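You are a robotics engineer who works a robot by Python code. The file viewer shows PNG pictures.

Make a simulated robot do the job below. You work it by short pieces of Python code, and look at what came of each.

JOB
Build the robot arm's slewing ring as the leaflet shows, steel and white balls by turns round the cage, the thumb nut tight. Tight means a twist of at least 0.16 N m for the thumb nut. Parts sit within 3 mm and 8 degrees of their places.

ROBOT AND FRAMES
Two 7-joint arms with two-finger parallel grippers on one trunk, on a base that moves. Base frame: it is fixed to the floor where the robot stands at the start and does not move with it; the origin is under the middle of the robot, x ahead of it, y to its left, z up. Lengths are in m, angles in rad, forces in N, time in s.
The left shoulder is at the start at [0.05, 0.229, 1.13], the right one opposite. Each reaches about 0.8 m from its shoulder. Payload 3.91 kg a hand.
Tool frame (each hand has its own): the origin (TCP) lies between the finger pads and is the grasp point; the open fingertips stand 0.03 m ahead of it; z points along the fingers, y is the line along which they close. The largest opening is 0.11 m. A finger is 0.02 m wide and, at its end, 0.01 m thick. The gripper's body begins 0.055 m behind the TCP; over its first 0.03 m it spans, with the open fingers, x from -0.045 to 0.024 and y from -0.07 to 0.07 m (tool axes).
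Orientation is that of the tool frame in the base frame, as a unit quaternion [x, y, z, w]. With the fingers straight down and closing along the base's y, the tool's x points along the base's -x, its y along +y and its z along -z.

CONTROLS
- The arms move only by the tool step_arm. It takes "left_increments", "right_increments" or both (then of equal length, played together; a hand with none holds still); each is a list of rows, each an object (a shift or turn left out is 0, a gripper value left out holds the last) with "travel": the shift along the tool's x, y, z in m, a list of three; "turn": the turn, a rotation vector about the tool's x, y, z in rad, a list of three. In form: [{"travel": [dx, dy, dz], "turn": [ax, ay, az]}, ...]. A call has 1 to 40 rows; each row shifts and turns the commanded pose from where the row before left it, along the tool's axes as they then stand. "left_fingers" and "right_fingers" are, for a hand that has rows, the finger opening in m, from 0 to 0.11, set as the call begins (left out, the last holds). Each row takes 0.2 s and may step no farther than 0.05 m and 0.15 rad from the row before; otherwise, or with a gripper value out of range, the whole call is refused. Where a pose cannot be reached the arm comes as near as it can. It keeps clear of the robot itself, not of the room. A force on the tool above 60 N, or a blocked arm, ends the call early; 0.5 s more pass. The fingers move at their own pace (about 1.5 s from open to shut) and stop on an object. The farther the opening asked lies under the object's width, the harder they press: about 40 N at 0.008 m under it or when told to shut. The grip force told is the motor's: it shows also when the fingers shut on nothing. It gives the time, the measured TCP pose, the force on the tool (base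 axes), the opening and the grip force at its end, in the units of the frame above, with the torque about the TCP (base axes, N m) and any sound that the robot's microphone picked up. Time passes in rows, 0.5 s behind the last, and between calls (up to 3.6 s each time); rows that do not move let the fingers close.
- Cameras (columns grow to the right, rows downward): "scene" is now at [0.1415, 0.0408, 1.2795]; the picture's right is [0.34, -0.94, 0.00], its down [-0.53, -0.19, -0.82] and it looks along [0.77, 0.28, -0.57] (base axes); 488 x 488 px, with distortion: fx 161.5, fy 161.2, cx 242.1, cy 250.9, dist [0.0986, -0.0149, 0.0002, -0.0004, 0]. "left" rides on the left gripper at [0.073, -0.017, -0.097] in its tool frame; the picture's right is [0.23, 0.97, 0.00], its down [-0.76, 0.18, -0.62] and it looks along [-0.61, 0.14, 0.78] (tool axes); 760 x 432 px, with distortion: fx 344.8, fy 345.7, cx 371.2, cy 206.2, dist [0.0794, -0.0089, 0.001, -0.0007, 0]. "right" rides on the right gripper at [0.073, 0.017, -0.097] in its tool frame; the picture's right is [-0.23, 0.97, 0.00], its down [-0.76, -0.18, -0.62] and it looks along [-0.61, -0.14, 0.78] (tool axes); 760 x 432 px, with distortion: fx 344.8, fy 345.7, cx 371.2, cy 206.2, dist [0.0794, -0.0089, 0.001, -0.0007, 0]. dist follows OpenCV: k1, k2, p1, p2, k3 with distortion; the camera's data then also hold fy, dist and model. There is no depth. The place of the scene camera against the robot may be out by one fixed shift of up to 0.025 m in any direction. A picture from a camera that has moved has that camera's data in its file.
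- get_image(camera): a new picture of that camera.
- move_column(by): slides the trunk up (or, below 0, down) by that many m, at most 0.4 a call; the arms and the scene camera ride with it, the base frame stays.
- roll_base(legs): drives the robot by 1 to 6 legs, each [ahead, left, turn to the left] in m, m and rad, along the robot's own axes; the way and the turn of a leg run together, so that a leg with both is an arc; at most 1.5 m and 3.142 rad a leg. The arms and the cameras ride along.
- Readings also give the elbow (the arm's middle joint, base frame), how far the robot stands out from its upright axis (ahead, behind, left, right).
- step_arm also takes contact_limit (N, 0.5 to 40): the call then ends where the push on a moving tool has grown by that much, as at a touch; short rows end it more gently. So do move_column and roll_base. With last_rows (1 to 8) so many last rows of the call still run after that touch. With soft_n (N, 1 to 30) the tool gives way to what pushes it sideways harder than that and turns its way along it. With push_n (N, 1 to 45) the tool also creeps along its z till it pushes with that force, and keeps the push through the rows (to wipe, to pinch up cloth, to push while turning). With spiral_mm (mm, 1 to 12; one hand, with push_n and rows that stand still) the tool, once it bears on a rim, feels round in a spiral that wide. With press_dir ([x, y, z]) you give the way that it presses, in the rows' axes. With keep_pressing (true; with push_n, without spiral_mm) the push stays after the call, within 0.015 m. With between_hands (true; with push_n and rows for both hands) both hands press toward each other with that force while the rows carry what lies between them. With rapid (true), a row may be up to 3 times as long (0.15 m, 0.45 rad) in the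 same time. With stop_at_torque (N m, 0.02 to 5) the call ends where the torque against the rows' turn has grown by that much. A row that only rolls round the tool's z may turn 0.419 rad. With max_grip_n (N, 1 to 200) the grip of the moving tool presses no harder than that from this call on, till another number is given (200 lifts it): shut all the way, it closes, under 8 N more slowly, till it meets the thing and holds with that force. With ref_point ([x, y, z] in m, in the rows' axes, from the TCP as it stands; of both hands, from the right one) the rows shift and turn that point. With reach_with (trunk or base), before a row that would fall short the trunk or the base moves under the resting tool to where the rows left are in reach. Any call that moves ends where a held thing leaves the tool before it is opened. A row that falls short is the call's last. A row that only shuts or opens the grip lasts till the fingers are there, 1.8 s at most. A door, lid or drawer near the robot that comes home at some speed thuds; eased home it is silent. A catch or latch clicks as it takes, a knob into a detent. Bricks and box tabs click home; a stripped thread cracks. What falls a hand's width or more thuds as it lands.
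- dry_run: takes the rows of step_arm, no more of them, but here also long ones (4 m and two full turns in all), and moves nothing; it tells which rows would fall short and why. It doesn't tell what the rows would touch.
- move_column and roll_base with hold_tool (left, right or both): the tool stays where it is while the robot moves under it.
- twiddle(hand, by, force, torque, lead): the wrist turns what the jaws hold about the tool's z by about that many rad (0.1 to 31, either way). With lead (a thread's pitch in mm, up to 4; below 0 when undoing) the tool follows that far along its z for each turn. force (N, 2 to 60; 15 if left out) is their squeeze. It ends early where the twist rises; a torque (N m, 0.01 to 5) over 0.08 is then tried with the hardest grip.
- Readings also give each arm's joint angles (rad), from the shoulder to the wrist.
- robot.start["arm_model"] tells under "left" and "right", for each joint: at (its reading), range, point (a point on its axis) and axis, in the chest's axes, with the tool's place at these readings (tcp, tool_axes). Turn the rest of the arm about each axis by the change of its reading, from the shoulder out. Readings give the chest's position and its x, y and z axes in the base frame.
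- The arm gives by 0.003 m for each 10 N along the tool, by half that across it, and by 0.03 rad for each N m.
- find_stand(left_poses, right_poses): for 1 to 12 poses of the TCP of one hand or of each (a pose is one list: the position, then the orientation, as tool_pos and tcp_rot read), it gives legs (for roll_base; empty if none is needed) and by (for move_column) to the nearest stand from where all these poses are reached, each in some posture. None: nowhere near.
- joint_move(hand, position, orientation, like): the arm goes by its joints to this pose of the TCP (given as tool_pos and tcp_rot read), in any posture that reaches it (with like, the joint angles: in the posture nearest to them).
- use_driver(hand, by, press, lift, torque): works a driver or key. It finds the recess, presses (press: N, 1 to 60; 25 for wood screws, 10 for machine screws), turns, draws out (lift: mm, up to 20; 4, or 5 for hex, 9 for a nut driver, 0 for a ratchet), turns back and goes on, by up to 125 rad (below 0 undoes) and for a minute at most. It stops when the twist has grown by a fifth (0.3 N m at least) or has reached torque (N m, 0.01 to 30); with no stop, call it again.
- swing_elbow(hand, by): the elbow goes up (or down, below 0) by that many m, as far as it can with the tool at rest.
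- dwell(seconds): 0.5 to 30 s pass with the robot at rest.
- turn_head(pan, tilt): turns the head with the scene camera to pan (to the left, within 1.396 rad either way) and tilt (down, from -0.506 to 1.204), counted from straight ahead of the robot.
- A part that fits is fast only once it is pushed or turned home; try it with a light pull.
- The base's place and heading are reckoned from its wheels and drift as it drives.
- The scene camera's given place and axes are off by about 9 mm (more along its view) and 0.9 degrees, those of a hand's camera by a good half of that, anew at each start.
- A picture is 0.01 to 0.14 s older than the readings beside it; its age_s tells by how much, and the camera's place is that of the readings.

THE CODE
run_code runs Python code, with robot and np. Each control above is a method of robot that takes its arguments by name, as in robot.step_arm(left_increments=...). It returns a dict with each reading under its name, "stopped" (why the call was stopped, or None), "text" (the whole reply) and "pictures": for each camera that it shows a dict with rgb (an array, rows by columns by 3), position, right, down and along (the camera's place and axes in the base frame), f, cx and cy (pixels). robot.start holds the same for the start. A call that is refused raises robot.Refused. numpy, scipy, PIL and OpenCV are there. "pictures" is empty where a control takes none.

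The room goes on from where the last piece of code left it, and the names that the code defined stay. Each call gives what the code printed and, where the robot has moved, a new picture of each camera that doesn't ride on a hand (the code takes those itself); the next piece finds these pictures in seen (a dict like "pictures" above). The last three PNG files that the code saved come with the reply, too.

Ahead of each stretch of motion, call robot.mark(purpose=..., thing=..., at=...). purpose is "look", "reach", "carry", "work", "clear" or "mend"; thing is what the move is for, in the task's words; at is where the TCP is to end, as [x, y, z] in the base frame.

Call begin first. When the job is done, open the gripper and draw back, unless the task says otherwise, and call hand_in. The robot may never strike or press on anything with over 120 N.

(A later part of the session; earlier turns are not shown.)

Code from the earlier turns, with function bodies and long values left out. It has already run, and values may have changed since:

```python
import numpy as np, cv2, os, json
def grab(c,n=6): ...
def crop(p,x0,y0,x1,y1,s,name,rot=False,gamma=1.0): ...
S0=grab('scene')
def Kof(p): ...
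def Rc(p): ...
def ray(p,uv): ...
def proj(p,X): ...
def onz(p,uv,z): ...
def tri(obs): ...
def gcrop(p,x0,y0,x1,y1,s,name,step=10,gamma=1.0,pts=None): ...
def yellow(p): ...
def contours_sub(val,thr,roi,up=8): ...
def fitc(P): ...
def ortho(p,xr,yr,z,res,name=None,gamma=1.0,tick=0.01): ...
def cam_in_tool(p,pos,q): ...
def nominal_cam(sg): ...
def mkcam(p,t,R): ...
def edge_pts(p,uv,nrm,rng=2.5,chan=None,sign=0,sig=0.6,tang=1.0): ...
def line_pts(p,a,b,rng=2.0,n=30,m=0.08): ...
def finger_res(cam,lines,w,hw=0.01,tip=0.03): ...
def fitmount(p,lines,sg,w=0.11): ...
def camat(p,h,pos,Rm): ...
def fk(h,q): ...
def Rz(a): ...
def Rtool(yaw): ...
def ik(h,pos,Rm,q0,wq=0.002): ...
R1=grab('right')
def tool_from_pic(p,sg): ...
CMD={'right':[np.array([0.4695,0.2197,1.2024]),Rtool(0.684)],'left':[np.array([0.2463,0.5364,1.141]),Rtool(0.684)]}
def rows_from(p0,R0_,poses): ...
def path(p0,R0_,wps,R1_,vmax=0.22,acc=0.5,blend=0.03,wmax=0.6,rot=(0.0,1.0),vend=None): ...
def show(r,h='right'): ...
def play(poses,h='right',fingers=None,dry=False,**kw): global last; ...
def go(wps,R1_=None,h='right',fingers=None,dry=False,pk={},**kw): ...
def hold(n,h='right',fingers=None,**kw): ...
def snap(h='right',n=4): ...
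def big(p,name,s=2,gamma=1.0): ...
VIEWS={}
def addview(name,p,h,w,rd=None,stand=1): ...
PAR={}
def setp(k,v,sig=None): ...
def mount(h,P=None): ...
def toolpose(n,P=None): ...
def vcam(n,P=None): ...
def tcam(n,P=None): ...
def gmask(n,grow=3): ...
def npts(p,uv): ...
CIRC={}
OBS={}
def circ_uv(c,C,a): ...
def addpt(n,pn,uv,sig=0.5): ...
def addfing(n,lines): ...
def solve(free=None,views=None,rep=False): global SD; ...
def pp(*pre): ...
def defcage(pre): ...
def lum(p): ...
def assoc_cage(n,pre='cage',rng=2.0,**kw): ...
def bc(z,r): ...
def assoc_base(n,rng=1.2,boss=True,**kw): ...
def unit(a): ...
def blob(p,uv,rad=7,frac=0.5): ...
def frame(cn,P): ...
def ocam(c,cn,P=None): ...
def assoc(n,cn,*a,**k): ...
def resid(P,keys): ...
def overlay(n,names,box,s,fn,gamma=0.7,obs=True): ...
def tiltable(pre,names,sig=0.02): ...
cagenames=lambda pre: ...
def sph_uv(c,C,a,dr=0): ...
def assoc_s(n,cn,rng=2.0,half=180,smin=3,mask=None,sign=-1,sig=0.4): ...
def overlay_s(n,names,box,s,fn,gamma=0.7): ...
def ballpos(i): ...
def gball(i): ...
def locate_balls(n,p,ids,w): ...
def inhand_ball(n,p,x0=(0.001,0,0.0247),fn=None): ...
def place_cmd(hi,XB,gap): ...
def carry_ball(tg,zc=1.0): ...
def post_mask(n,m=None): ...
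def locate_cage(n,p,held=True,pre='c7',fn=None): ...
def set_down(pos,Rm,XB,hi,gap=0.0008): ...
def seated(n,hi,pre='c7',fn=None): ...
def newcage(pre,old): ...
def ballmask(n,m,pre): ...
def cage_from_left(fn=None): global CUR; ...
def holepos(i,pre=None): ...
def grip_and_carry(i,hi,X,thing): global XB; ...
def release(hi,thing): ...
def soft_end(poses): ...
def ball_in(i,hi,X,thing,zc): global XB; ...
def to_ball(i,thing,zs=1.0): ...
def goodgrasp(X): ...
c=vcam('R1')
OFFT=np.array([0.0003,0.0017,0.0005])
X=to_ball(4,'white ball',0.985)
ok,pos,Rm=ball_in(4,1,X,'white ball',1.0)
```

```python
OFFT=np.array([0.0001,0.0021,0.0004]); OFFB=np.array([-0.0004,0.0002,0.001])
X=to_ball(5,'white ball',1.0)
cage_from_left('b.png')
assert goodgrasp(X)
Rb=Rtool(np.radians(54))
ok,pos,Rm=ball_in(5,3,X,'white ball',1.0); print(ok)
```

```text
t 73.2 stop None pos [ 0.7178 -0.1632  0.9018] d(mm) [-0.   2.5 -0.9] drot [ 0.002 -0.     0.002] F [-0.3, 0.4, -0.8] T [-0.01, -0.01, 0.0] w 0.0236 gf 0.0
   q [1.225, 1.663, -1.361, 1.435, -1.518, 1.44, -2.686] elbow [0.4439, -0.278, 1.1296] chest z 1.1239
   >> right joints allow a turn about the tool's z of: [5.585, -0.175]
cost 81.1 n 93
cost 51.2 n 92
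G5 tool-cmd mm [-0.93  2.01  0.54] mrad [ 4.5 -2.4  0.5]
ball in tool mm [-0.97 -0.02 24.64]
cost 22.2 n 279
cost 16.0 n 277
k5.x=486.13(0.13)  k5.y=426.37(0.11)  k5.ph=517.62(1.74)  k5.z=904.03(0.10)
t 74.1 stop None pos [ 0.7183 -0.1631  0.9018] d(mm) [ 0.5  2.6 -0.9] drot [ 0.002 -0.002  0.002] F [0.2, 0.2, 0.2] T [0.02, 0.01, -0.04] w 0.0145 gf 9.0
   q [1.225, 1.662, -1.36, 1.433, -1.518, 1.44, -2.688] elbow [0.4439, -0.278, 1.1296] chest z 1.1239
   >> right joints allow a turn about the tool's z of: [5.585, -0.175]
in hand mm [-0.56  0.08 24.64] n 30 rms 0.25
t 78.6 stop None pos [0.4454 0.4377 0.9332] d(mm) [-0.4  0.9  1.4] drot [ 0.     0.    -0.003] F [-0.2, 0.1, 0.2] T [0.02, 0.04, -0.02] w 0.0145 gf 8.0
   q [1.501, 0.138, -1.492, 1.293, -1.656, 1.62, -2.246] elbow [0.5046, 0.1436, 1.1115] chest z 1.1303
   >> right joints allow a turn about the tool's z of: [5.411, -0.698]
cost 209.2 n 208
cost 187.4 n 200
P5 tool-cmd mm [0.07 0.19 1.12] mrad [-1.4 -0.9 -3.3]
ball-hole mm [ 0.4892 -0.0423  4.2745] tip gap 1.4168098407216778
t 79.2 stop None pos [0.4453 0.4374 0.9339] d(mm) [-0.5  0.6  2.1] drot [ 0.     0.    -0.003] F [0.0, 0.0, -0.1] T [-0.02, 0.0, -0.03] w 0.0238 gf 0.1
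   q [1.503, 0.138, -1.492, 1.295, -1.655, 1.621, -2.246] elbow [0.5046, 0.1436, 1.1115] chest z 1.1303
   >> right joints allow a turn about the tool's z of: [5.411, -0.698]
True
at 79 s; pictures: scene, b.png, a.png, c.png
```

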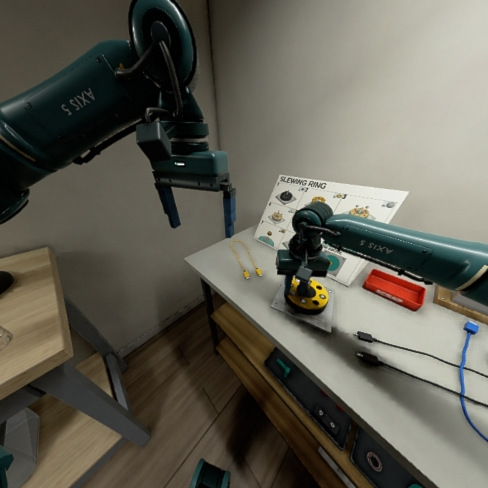

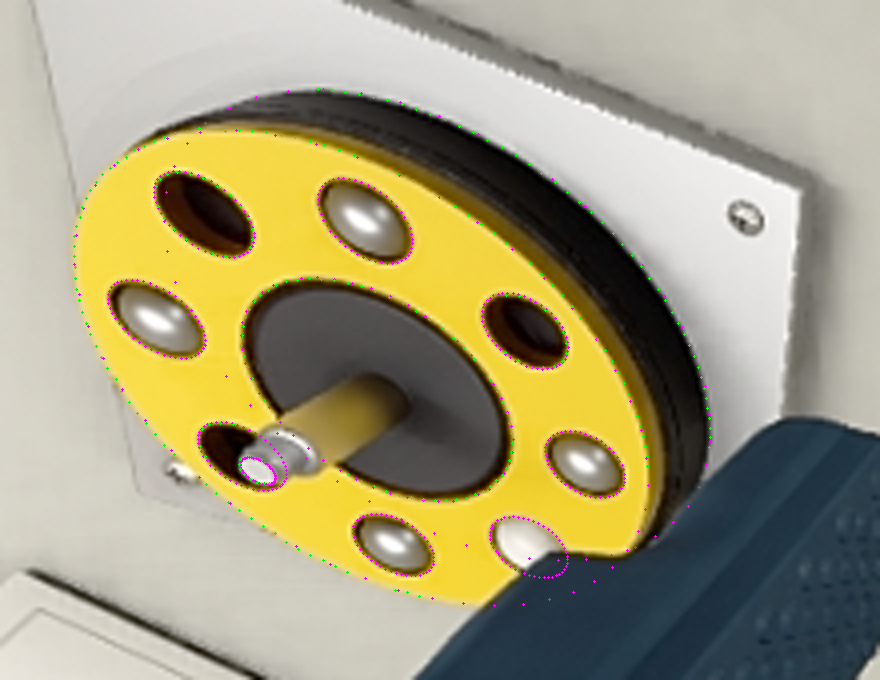

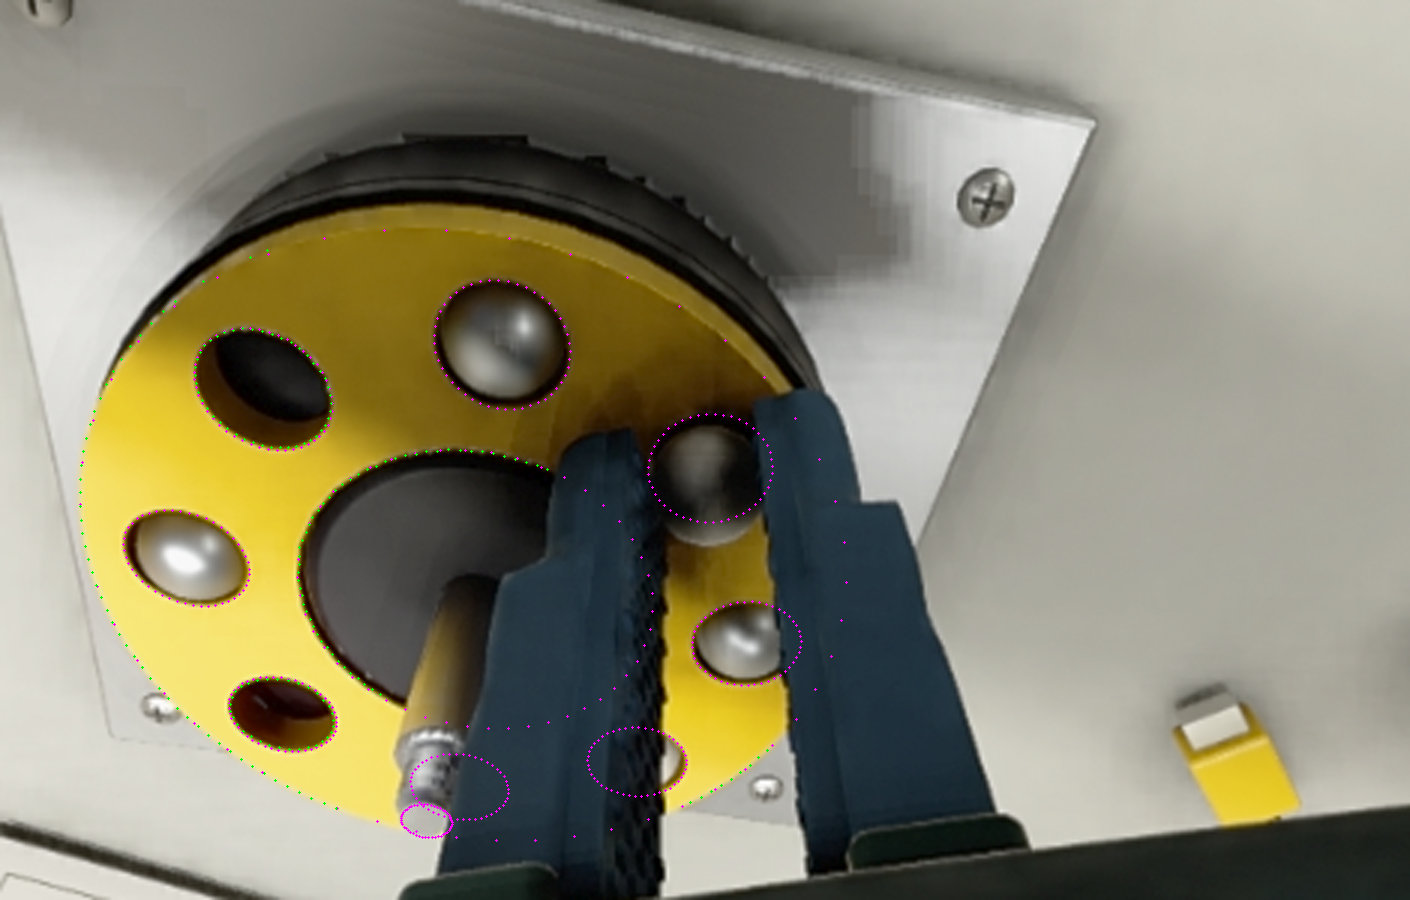

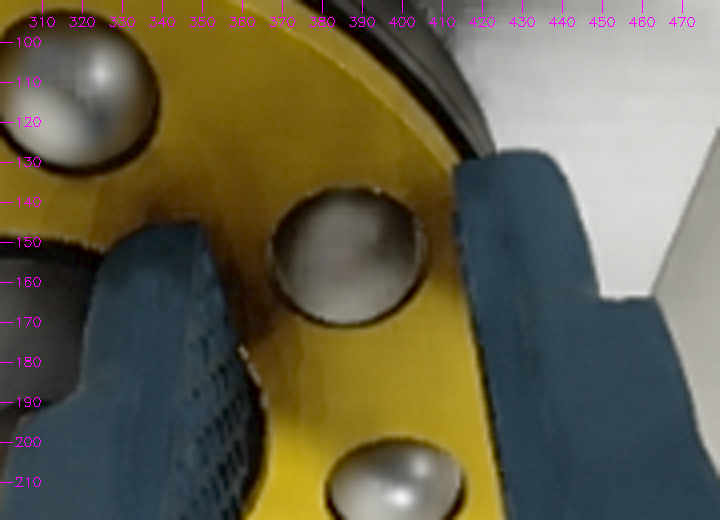

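```python
def to_ball(i,thing,zs=1.0,yaw=0):
    p0=CMD['right'][0].copy(); g=gball(i); gc=g-OFFT
    poses=path(p0,CMD['right'][1],[np.r_[p0[:2],zs],np.r_[gc[:2],0.975],gc],Rtool(np.radians(yaw)),vmax=0.24,acc=0.35,blend=[0.04,0.05],rot=(0.15,0.85))
    t=robot.dry_run(right_increments=rows_from(p0,CMD['right'][1],poses))['text']; print(t); assert 'every row is in reach' in t
    robot.mark(purpose='reach',thing=thing,at=g.round(4).tolist())
    r=play(poses)
    n=f'G{i}'; p=snap(); pos,Rm=locate_balls(n,p,[j for j in (i,i+1,i+2) if j<8],p['rd']['right_grip_width'])
    X=Rm.T@(ballpos(i)-pos); print('ball in tool mm',(X*1000).round(2))
    overlay_s(n,[f'ball{j}' for j in (i,i+1,i+2) if j<8],(0,0,760,330),2,'d.png')
    return X
OFFT=np.array([-0.0006,0.0021,0.0005])
X=to_ball(6,'white ball',1.0,-4)
cage_from_left()
assert goodgrasp(X)
Rb=Rtool(np.radians(5))
ok,pos,Rm=ball_in(6,5,X,'white ball',0.988); print(ok)
```

```text
every row is in reach
t 83.6 stop None pos [ 0.7515 -0.1621  0.9032] d(mm) [1.2 0.9 0.6] drot [0.002 0.002 0.002] F [0.2, -0.5, 0.1] T [0.0, 0.01, -0.03] w 0.0238 gf 0.0
   q [1.246, 1.548, -1.361, 1.253, -1.539, 1.461, -2.686] elbow [0.4691, -0.2575, 1.1244] chest z 1.1303
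   >> right joints allow a turn about the tool's z of: [5.585, -0.175]
cost 68.5 n 69
cost 42.3 n 69
G6 tool-cmd mm [-0.56  1.47  0.69] mrad [1.2 2.4 1.4]
ball in tool mm [ 0.02  0.6  24.69]
cost 18.3 n 255
cost 12.6 n 252
k6.x=486.12(0.14)  k6.y=426.38(0.12)  k6.ph=518.32(2.23)  k6.z=904.03(0.10)
t 84.8 stop None pos [ 0.7516 -0.162   0.9037] d(mm) [1.3 1.  1.1] drot [0.    0.002 0.002] F [-0.4, -0.1, -0.2] T [0.02, 0.0, 0.01] w 0.0148 gf 9.2
   q [1.248, 1.548, -1.361, 1.255, -1.541, 1.463, -2.686] elbow [0.4691, -0.2575, 1.1244] chest z 1.1303
   >> right joints allow a turn about the tool's z of: [5.585, -0.175]
in hand mm [ 0.25  0.05 24.69] n 30 rms 0.12
t 89.2 stop None pos [0.4748 0.387  0.9326] d(mm) [-0.9  1.2  0.8] drot [ 0.004  0.002 -0.001] F [0.3, 0.3, -0.1] T [0.01, -0.01, 0.01] w 0.0148 gf 9.1
   q [1.464, 0.326, -1.443, 1.482, -1.677, 1.651, -1.396] elbow [0.5344, 0.0925, 1.104] chest z 1.1309
   >> right joints allow a turn about the tool's z of: [4.538, -1.571]
cost 79.8 n 173
cost 64.9 n 169
P6 tool-cmd mm [-0.29  1.3   0.8 ] mrad [ 3.1  0.3 -3.3]
ball-hole mm [0.1077 1.1759 3.9189] tip gap 1.104945026846993
t 89.7 stop None pos [0.4749 0.3869 0.9325] d(mm) [-0.8  1.1  0.7] drot [ 0.004  0.002 -0.001] F [0.7, 0.2, 0.6] T [-0.02, 0.0, 0.0] w 0.0238 gf 0.0
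   q [1.464, 0.326, -1.443, 1.482, -1.679, 1.651, -1.396] elbow [0.5344, 0.0925, 1.104] chest z 1.1309
   >> right joints allow a turn about the tool's z of: [4.538, -1.571]
True
at 90 s; pictures: scene, d.png, a.png, c.png
```

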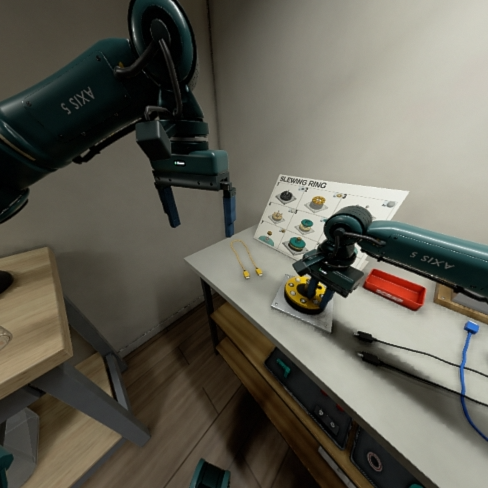

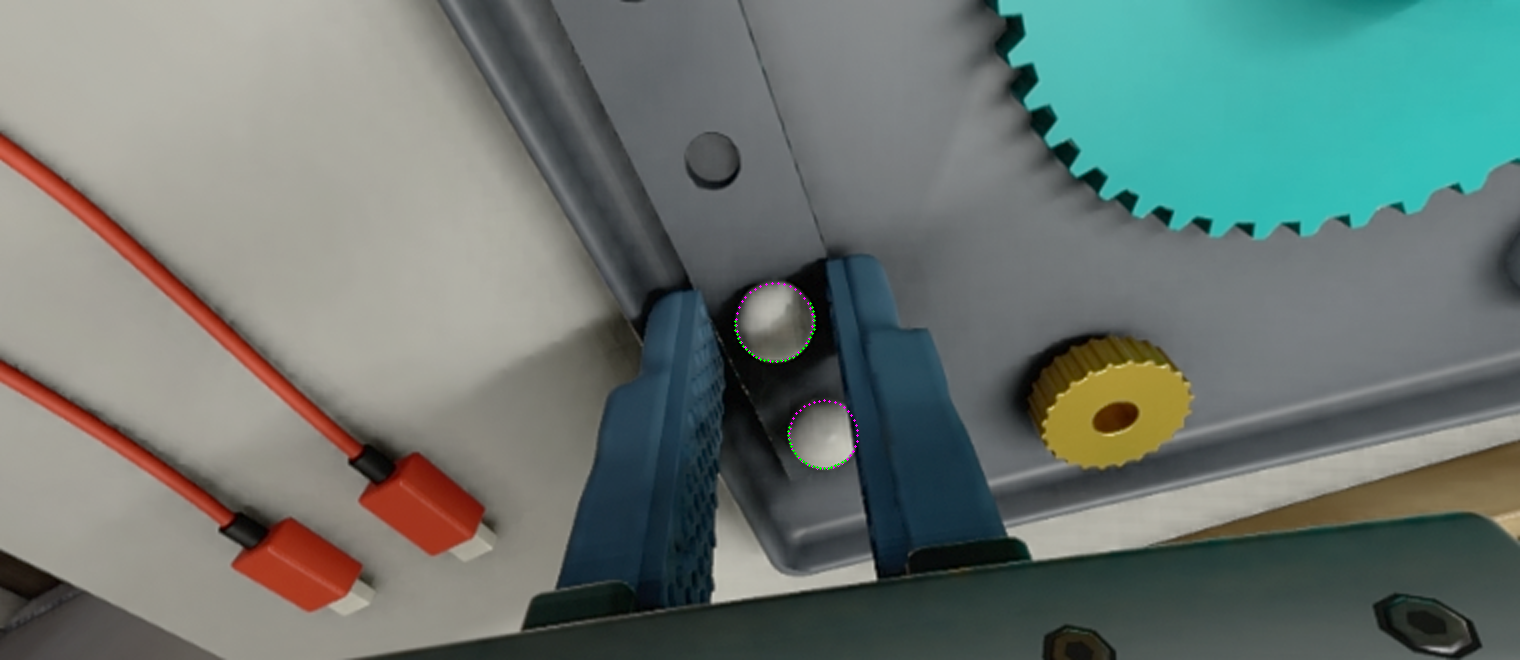

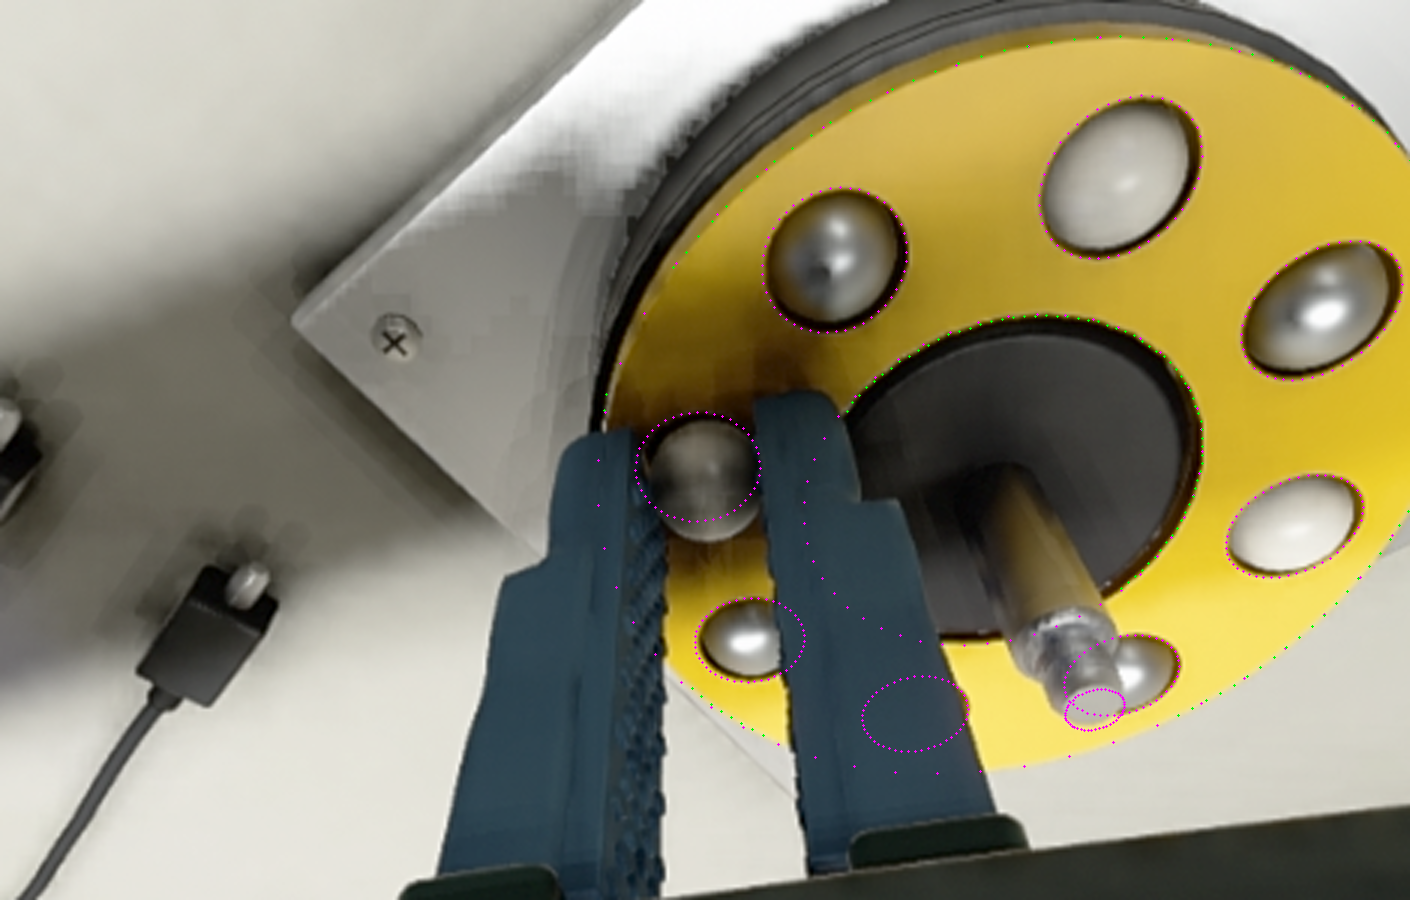

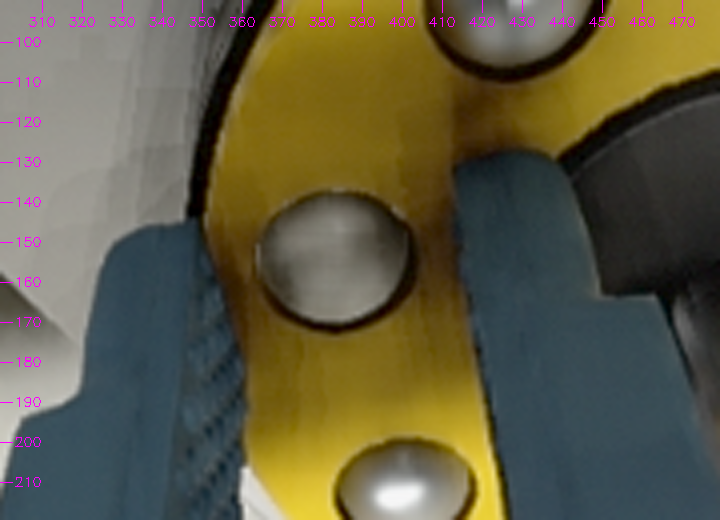

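```python
OFFT=np.array([-0.0006,0.0017,0.0006]); OFFB=np.array([-0.0003,0.0005,0.001])
X=to_ball(7,'white ball',0.988,-4)
cage_from_left()
assert goodgrasp(X)
Rb=Rtool(np.radians(54))
ok,pos,Rm=ball_in(7,7,X,'white ball',0.992); print(ok)
```

```text
every row is in reach
t 93.9 stop None pos [ 0.7842 -0.1589  0.9033] d(mm) [2.2 1.  0.8] drot [-0.004  0.     0.006] F [0.5, 0.7, -0.2] T [-0.02, 0.0, 0.0] w 0.0238 gf 0.2
   q [1.239, 1.424, -1.306, 1.052, -1.585, 1.494, -2.77] elbow [0.4922, -0.2293, 1.1182] chest z 1.1332
   >> right joints allow a turn about the tool's z of: [5.76, -0.175]
cost 43.5 n 43
cost 33.3 n 48
G7 tool-cmd mm [-0.12  1.48  0.86] mrad [-4.5  1.   3.7]
ball in tool mm [ 0.47  0.3  24.76]
cost 16.0 n 232
cost 13.1 n 227
k7.x=486.36(0.14)  k7.y=426.75(0.12)  k7.ph=519.67(3.45)  k7.z=904.03(0.10)
t 95.1 stop None pos [ 0.7843 -0.1589  0.9032] d(mm) [2.3 1.  0.7] drot [-0.004  0.     0.006] F [-0.1, 0.2, 0.1] T [0.0, 0.02, 0.0] w 0.0147 gf 9.1
   q [1.239, 1.424, -1.306, 1.051, -1.585, 1.494, -2.77] elbow [0.4922, -0.2293, 1.1182] chest z 1.1332
   >> right joints allow a turn about the tool's z of: [5.76, -0.175]
in hand mm [ 0.62  0.13 24.76] n 30 rms 0.16
t 99.4 stop None pos [0.5271 0.4153 0.9344] d(mm) [-0.3 -0.5  2.6] drot [ 0.003 -0.001 -0.003] F [-0.2, -0.5, 1.0] T [-0.03, -0.02, -0.01] w 0.0147 gf 9.3
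   q [1.461, 0.241, -1.421, 1.187, -1.719, 1.644, -2.463] elbow [0.5211, 0.1143, 1.1028] chest z 1.1342
   >> right joints allow a turn about the tool's z of: [5.585, -0.524]
cost 69.8 n 186
cost 64.5 n 184
P7 tool-cmd mm [ 0.02 -0.29  2.16] mrad [ 3.1 -4.1 -5.5]
ball-hole mm [ 0.4146 -0.7164  5.2001] tip gap 2.4598837052145495
t 100.0 stop None pos [0.5268 0.4156 0.9342] d(mm) [-0.6 -0.2  2.4] drot [0.002 0.001 0.007] F [0.0, -0.1, -0.5] T [0.01, -0.02, -0.07] w 0.024 gf 0.0
   q [1.461, 0.241, -1.421, 1.187, -1.717, 1.644, -2.47] elbow [0.5211, 0.1143, 1.1028] chest z 1.1342
   >> right joints allow a turn about the tool's z of: [5.585, -0.524]
True
at 100 s; pictures: scene, d.png, a.png, c.png
```

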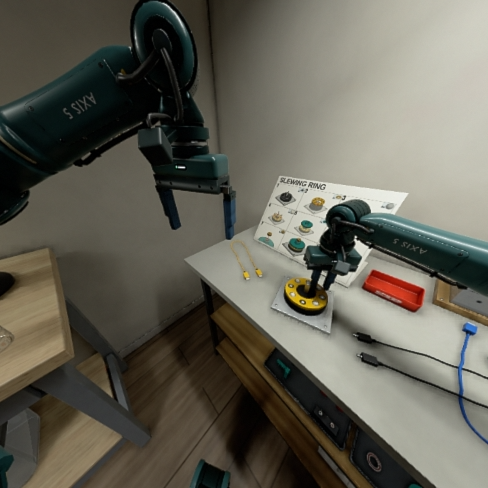

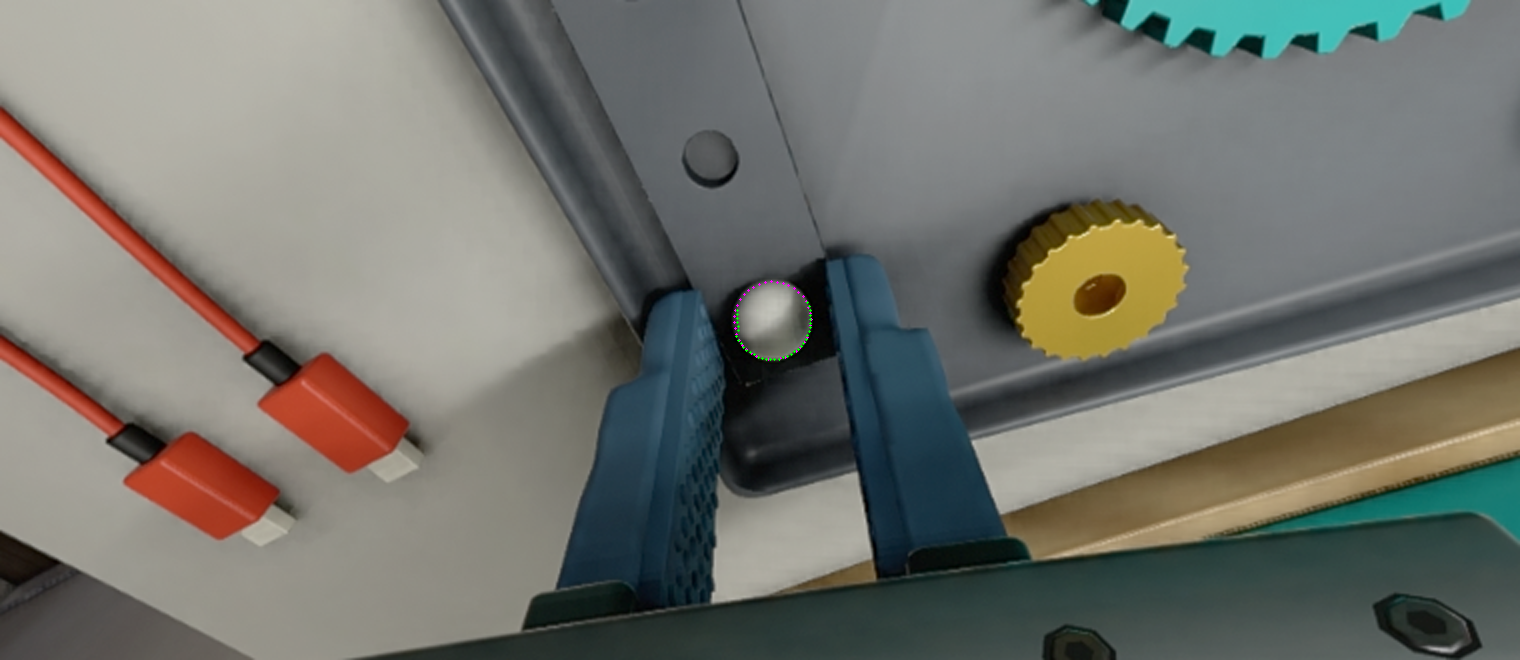

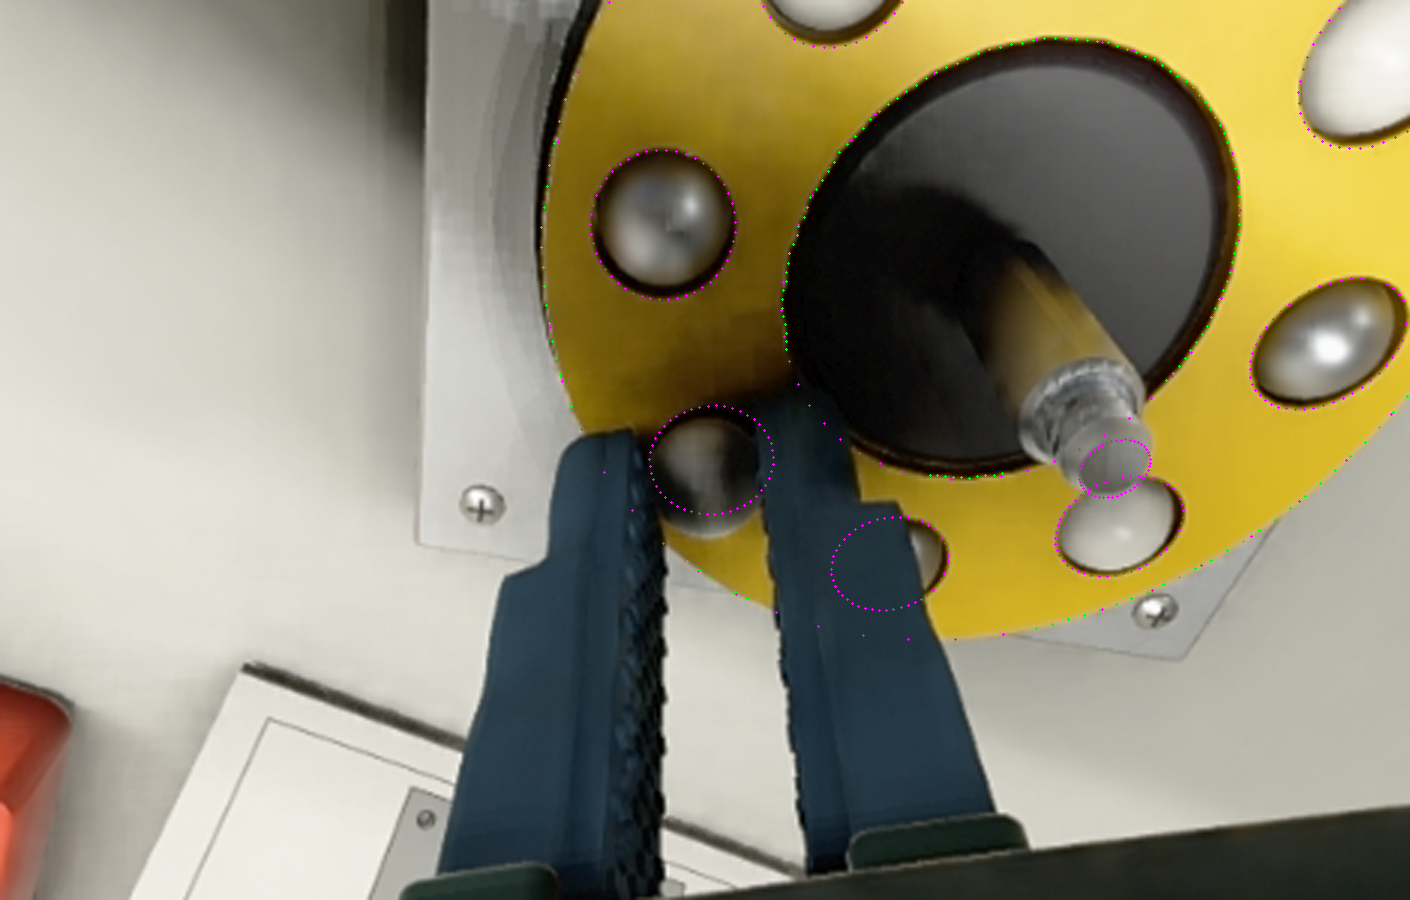

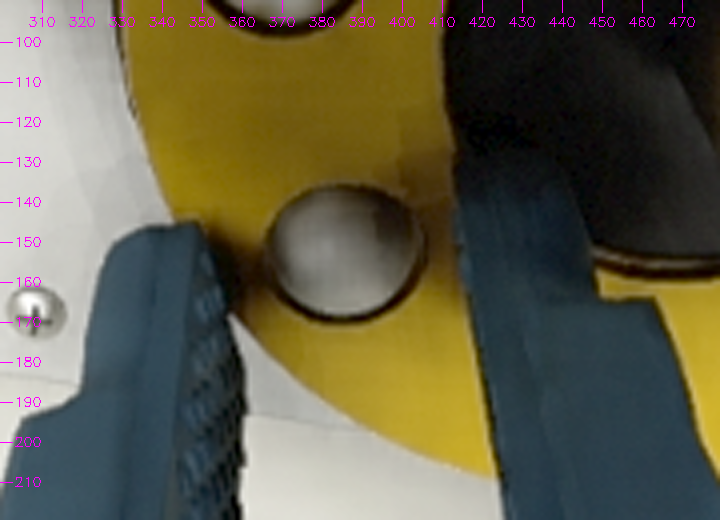

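```python
hubc=tri([(vcam('R0'),(498,225.3)),(vcam('R1'),(74,95))]); print(hubc)
gcrop(VIEWS['G4']['p'],480,0,760,280,5,'a.png',gamma=0.8)
gcrop(VIEWS['G5']['p'],480,0,760,280,5,'b.png',gamma=0.8)
gcrop(R1,15,25,160,175,9,'c.png',gamma=0.8)
```

```text
(array([ 0.7009, -0.0548,  0.896 ]), [0.0, 0.0])
at 100 s; pictures: a.png, b.png, c.png
```

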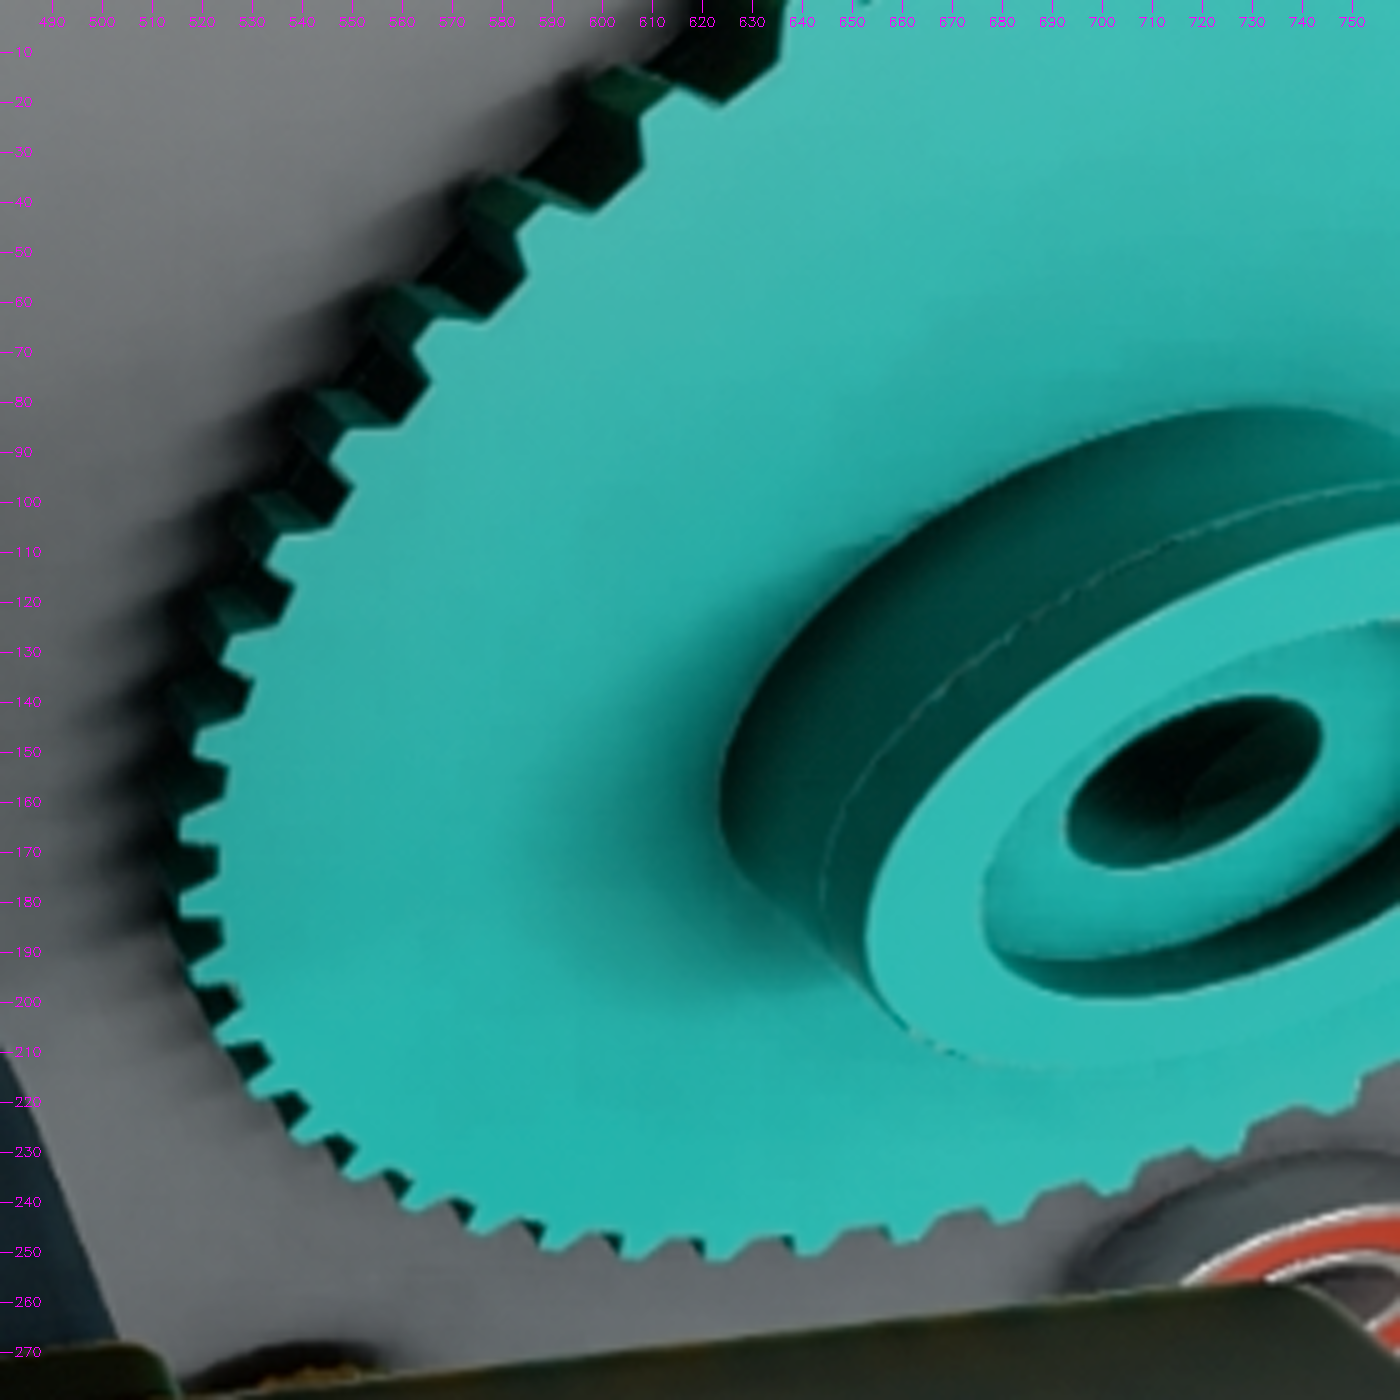

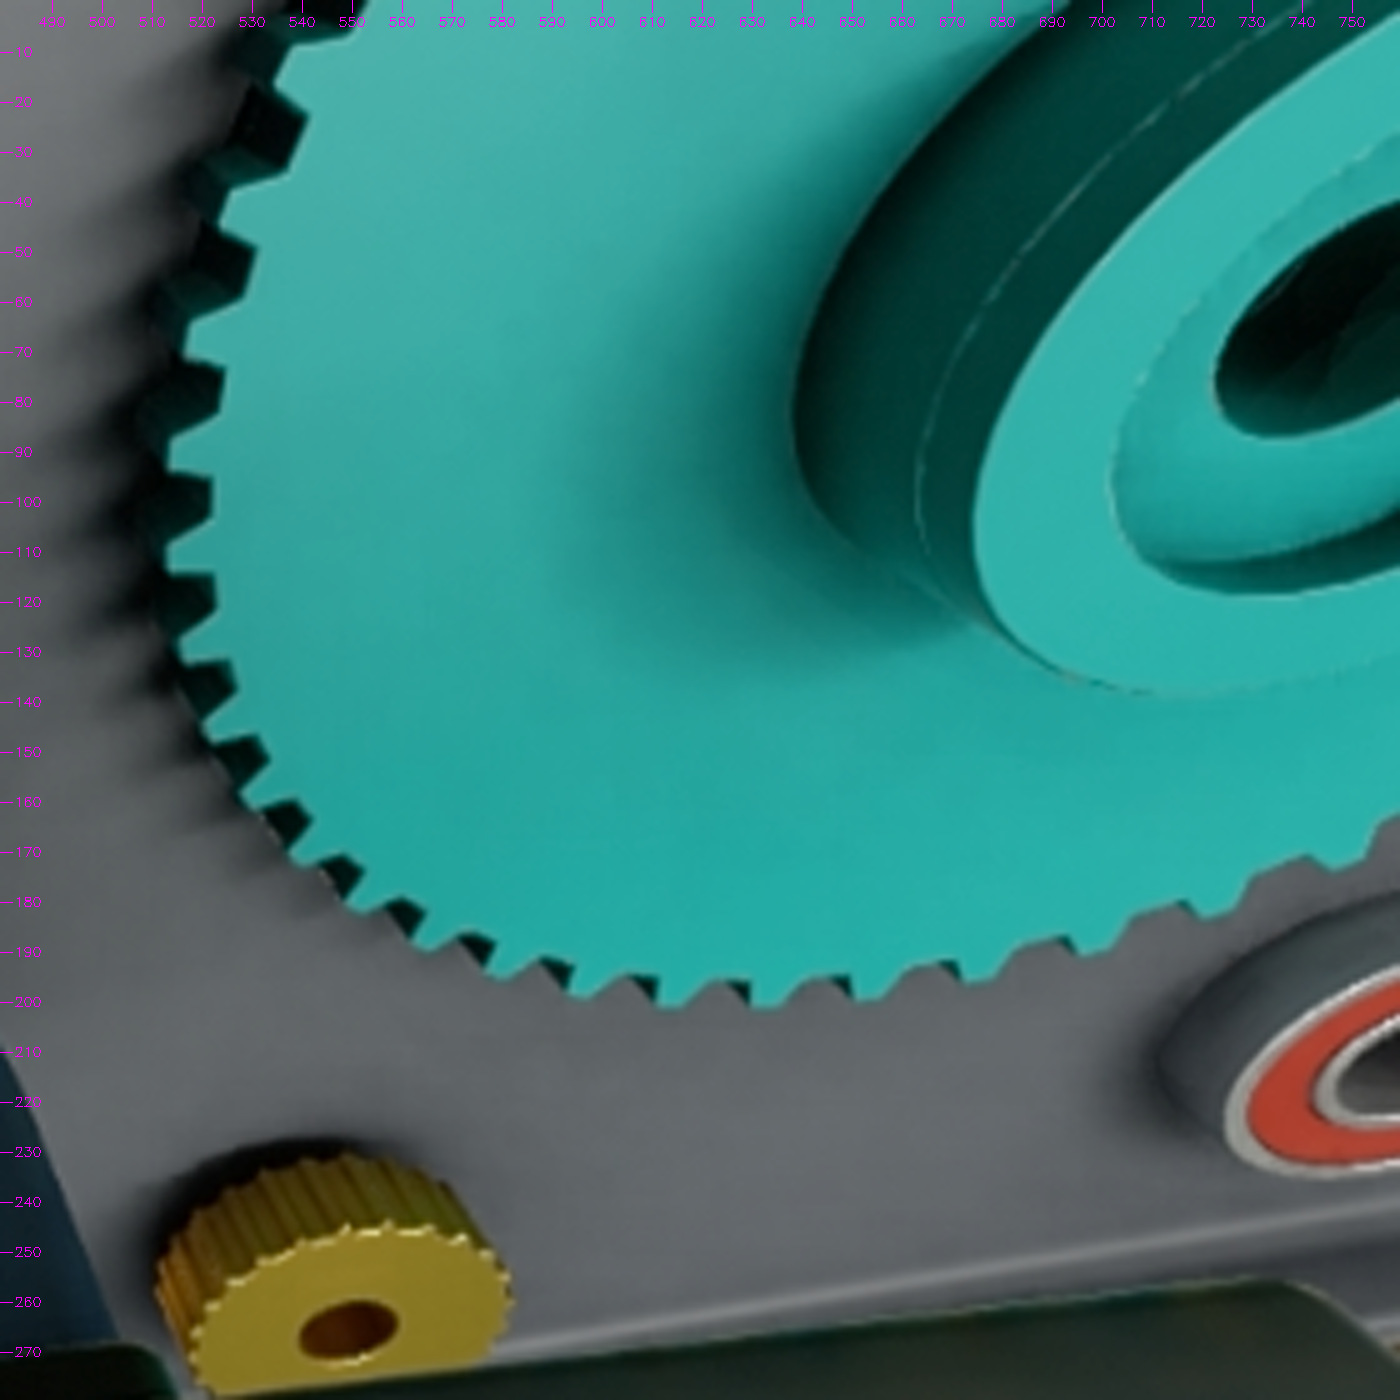

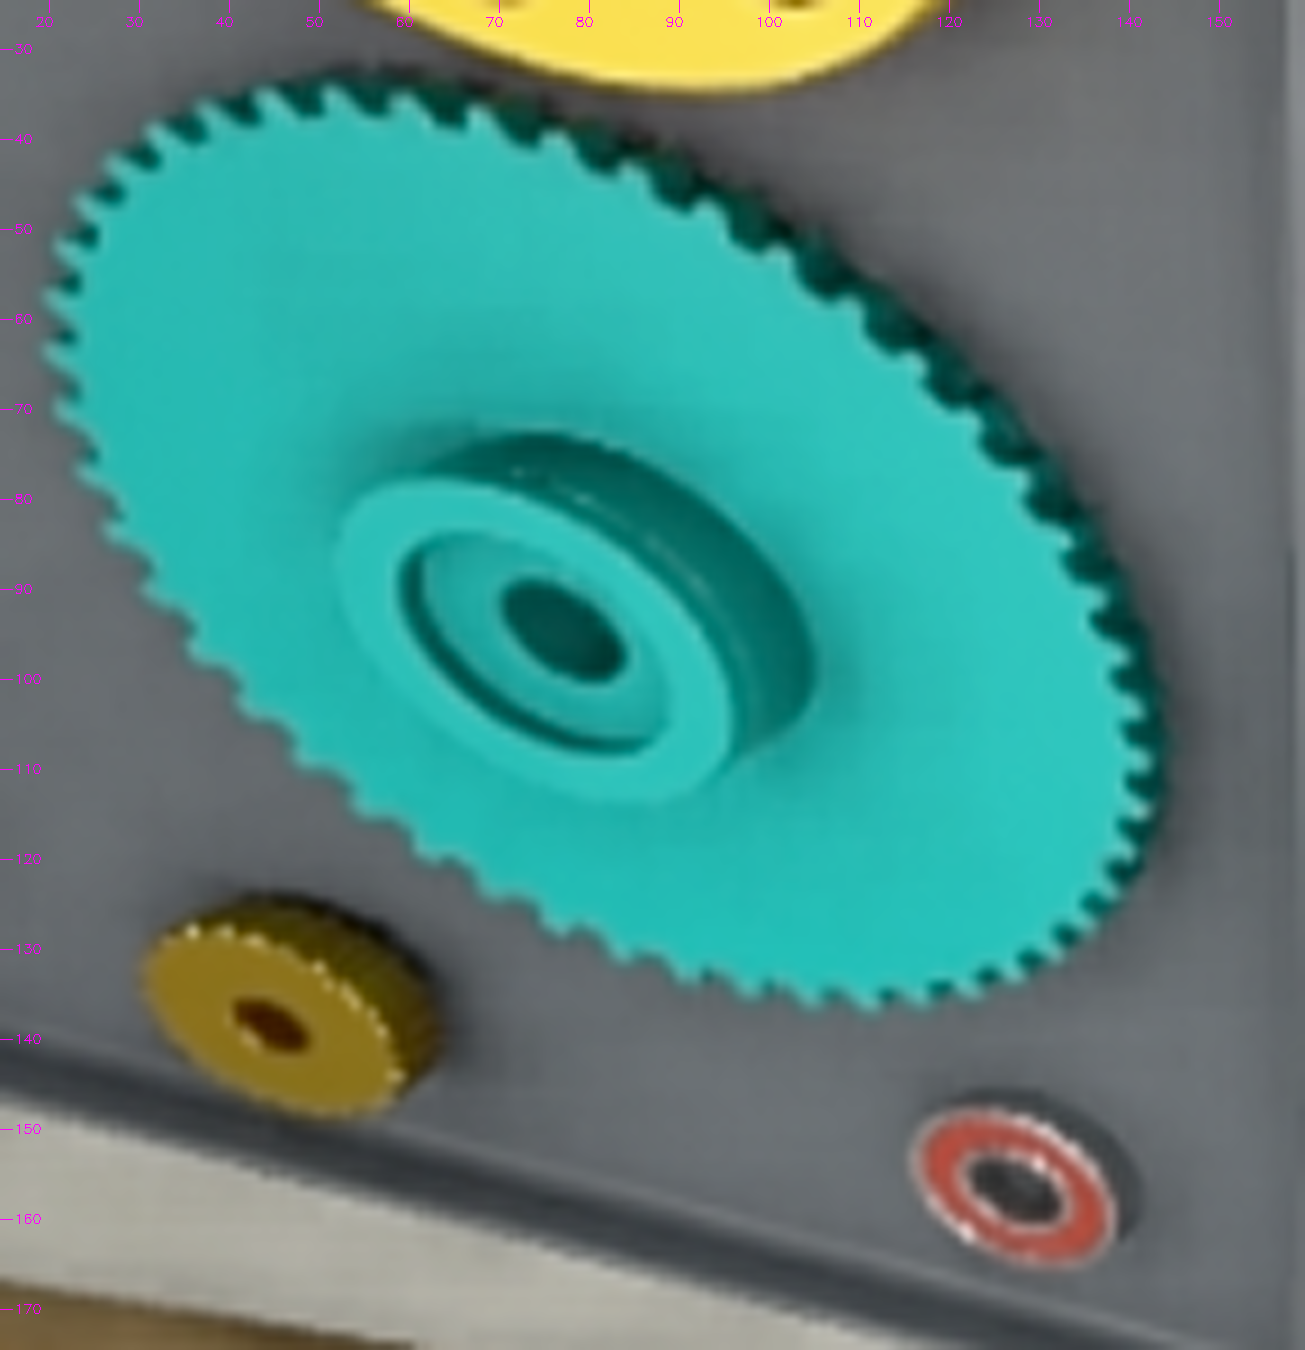

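```python
for k,v in dict(x=0.7009,y=-0.0548,z=0.896,rh=0.022,rp=0.0148,dp=0.005,rb=0.0068,hh=0.018).items(): setp('gear.'+k,v)
def defgear(pre):
    g=lambda dz,r:(lambda P:(P[pre+'.x'],P[pre+'.y'],P[pre+'.z']-(P['gear.'+dz] if dz else 0),P['gear.'+r]))
    CIRC.update({pre+'T':g(None,'rh'),pre+'P':g(None,'rp'),pre+'F':g('dp','rp'),pre+'B':g('dp','rb'),pre+'D':g('hh','rh')})
    return [pre+s for s in 'TPFBD']
GN=defgear('gear')
for k,v in dict(x=0.786,y=-0.0112,z=0.874,ro=0.014,rro=0.0122,rri=0.0078,ri=0.006,h=0.008).items(): setp('brg.'+k,v)
def defbrg(pre):
    g=lambda dz,r:(lambda P:(P[pre+'.x'],P[pre+'.y'],P[pre+'.z']-(P['brg.'+dz] if dz else 0),P['brg.'+r]))
    CIRC.update({pre+'O':g(None,'ro'),pre+'R':g(None,'rro'),pre+'S':g(None,'rri'),pre+'I':g(None,'ri'),pre+'D':g('h','ro')})
    return [pre+s for s in 'ORSID']
BRN=defbrg('brg')
X,e=tri([(vcam('G5'),(549.3,265.6)),(vcam('G6'),(557.7,208.7)),(vcam('G7'),(549.7,147)),(vcam('R1'),(44.7,138.6)),(vcam('R0'),(471.3,261.8))]); print('nut',X,e)
for k,v in dict(x=X[0],y=X[1],z=X[2],ro=0.0145,ri=0.0042,h=0.012).items(): setp('nut.'+k,v)
def defnut(pre):
    g=lambda dz,r:(lambda P:(P[pre+'.x'],P[pre+'.y'],P[pre+'.z']-(P['nut.'+dz] if dz else 0),P['nut.'+r]))
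    CIRC.update({pre+'O':g(None,'ro'),pre+'I':g(None,'ri'),pre+'D':g('h','ro')})
    return [pre+s for s in 'OID']
NN=defnut('nut')
def manual(n,cn,pts,org,s):
    uv=np.array(pts,float)/s-0.5+org; c=vcam(n); C=CIRC[cn](PAR)
    OBS[(n,cn)]=dict(t='c',v=n,c=cn,uv=uv,d=npts(VIEWS[n]['p'],uv),sc=np.full(len(uv),300/np.linalg.norm(c['position']-C[:3])*0.3),bias=None,sig=0.5)
o=(480,0)
manual('G4','gearT',[(865,930),(880,850),(960,740),(1100,640),(1250,565),(1390,528),(900,1020),(980,1062)],o,5)
manual('G4','gearP',[(980,910),(1000,965),(1100,997),(1250,978),(1390,915),(1100,745),(1370,622)],o,5)
manual('G4','gearF',[(1060,958),(1180,948),(1300,905),(1390,845)],o,5)
manual('G4','gearB',[(1065,820),(1120,868),(1230,838),(1322,740),(1260,695),(1130,740)],o,5)
manual('G4','gearD',[(718,800),(760,670),(880,545),(1050,450),(1250,405)],o,5)
o=(15,25)
manual('R1','gearT',[(380,482),(500,485),(620,560),(700,640),(735,730),(640,805),(333,560)],o,9)
manual('R1','gearP',[(395,580),(440,675),(520,735),(610,757),(665,700)],o,9)
manual('R1','gearB',[(500,610),(540,578),(605,610),(628,655),(590,683),(525,655)],o,9)
manual('R1','gearD',[(520,430),(640,460),(740,530),(815,660)],o,9)
solve(['gear.'],['G4','R1'])
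def green(p): return p['rgbf'][...,1]
def assoc_gear(n,pre='gear',rng=1.5,**kw):
    ch=green(VIEWS[n]['p'])
    assoc(n,pre+'T',rng,arc=(0,70),chan=ch,sign=-1,smin=8,**kw); assoc(n,pre+'D',rng,arc=(0,65),chan=ch,sign=1,smin=8,**kw)
    assoc(n,pre+'P',rng,arc=(180,70),chan=ch,sign=1,smin=8,**kw); assoc(n,pre+'F',rng,arc=(180,55),chan=ch,sign=-1,smin=5,sig=0.6,**kw)
    assoc(n,pre+'B',rng,chan=ch,sign=1,smin=8,**kw)
def redness(p): a=p['rgbf']; return a[...,1]
def assoc_brg(n,pre='brg',rng=1.2,**kw):
    ch=green(VIEWS[n]['p'])
    assoc(n,pre+'O',rng,chan=ch,sign=-1,smin=6,**kw); assoc(n,pre+'R',rng,chan=ch,sign=1,smin=6,**kw)
    assoc(n,pre+'S',rng,chan=ch,sign=-1,smin=6,**kw); assoc(n,pre+'I',rng,chan=ch,sign=1,smin=6,**kw)
for it in range(2):
    for n in ('G3','G4','G5','R0','R1'): assoc_gear(n,rng=2.5 if it==0 else 1.2)
    solve(['gear.','G3.','G4.','G5.'],['G3','G4','G5','R0','R1'])
pp('gear')
X,e=tri([(vcam('R0'),(522.7,247.5)),(vcam('R1'),(127.3,156.3)),(vcam('L0'),(162.4,261.3))]); print('brg',X,e)
for k,v in zip('xyz',X): PAR['brg.'+k]=v
overlay('G4',GN+BRN,(560,40,760,280),5,'a.png'); overlay('G5',GN+BRN+NN,(490,100,760,280),5,'b.png'); overlay('G7',NN,(480,80,620,200),8,'c.png')
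```

```text
nut [ 0.7924 -0.0973  0.8816] [0.1, 0.1, 0.5, 0.2, 0.4]
cost 84.8 n 403
cost 376.3 n 1666
cost 380.4 n 1667
gear.x=702.92(0.09)  gear.y=-54.95(0.05)  gear.z=895.27(0.10)  gear.rh=20.61(0.03)  gear.rp=14.50(0.04)  gear.dp=4.71(0.04)  gear.rb=6.63(0.01)  gear.hh=17.43(0.03)
brg [ 0.7828 -0.0097  0.8743] [0.3, 0.7, 0.7]
at 100 s; pictures: a.png, b.png, c.png
```

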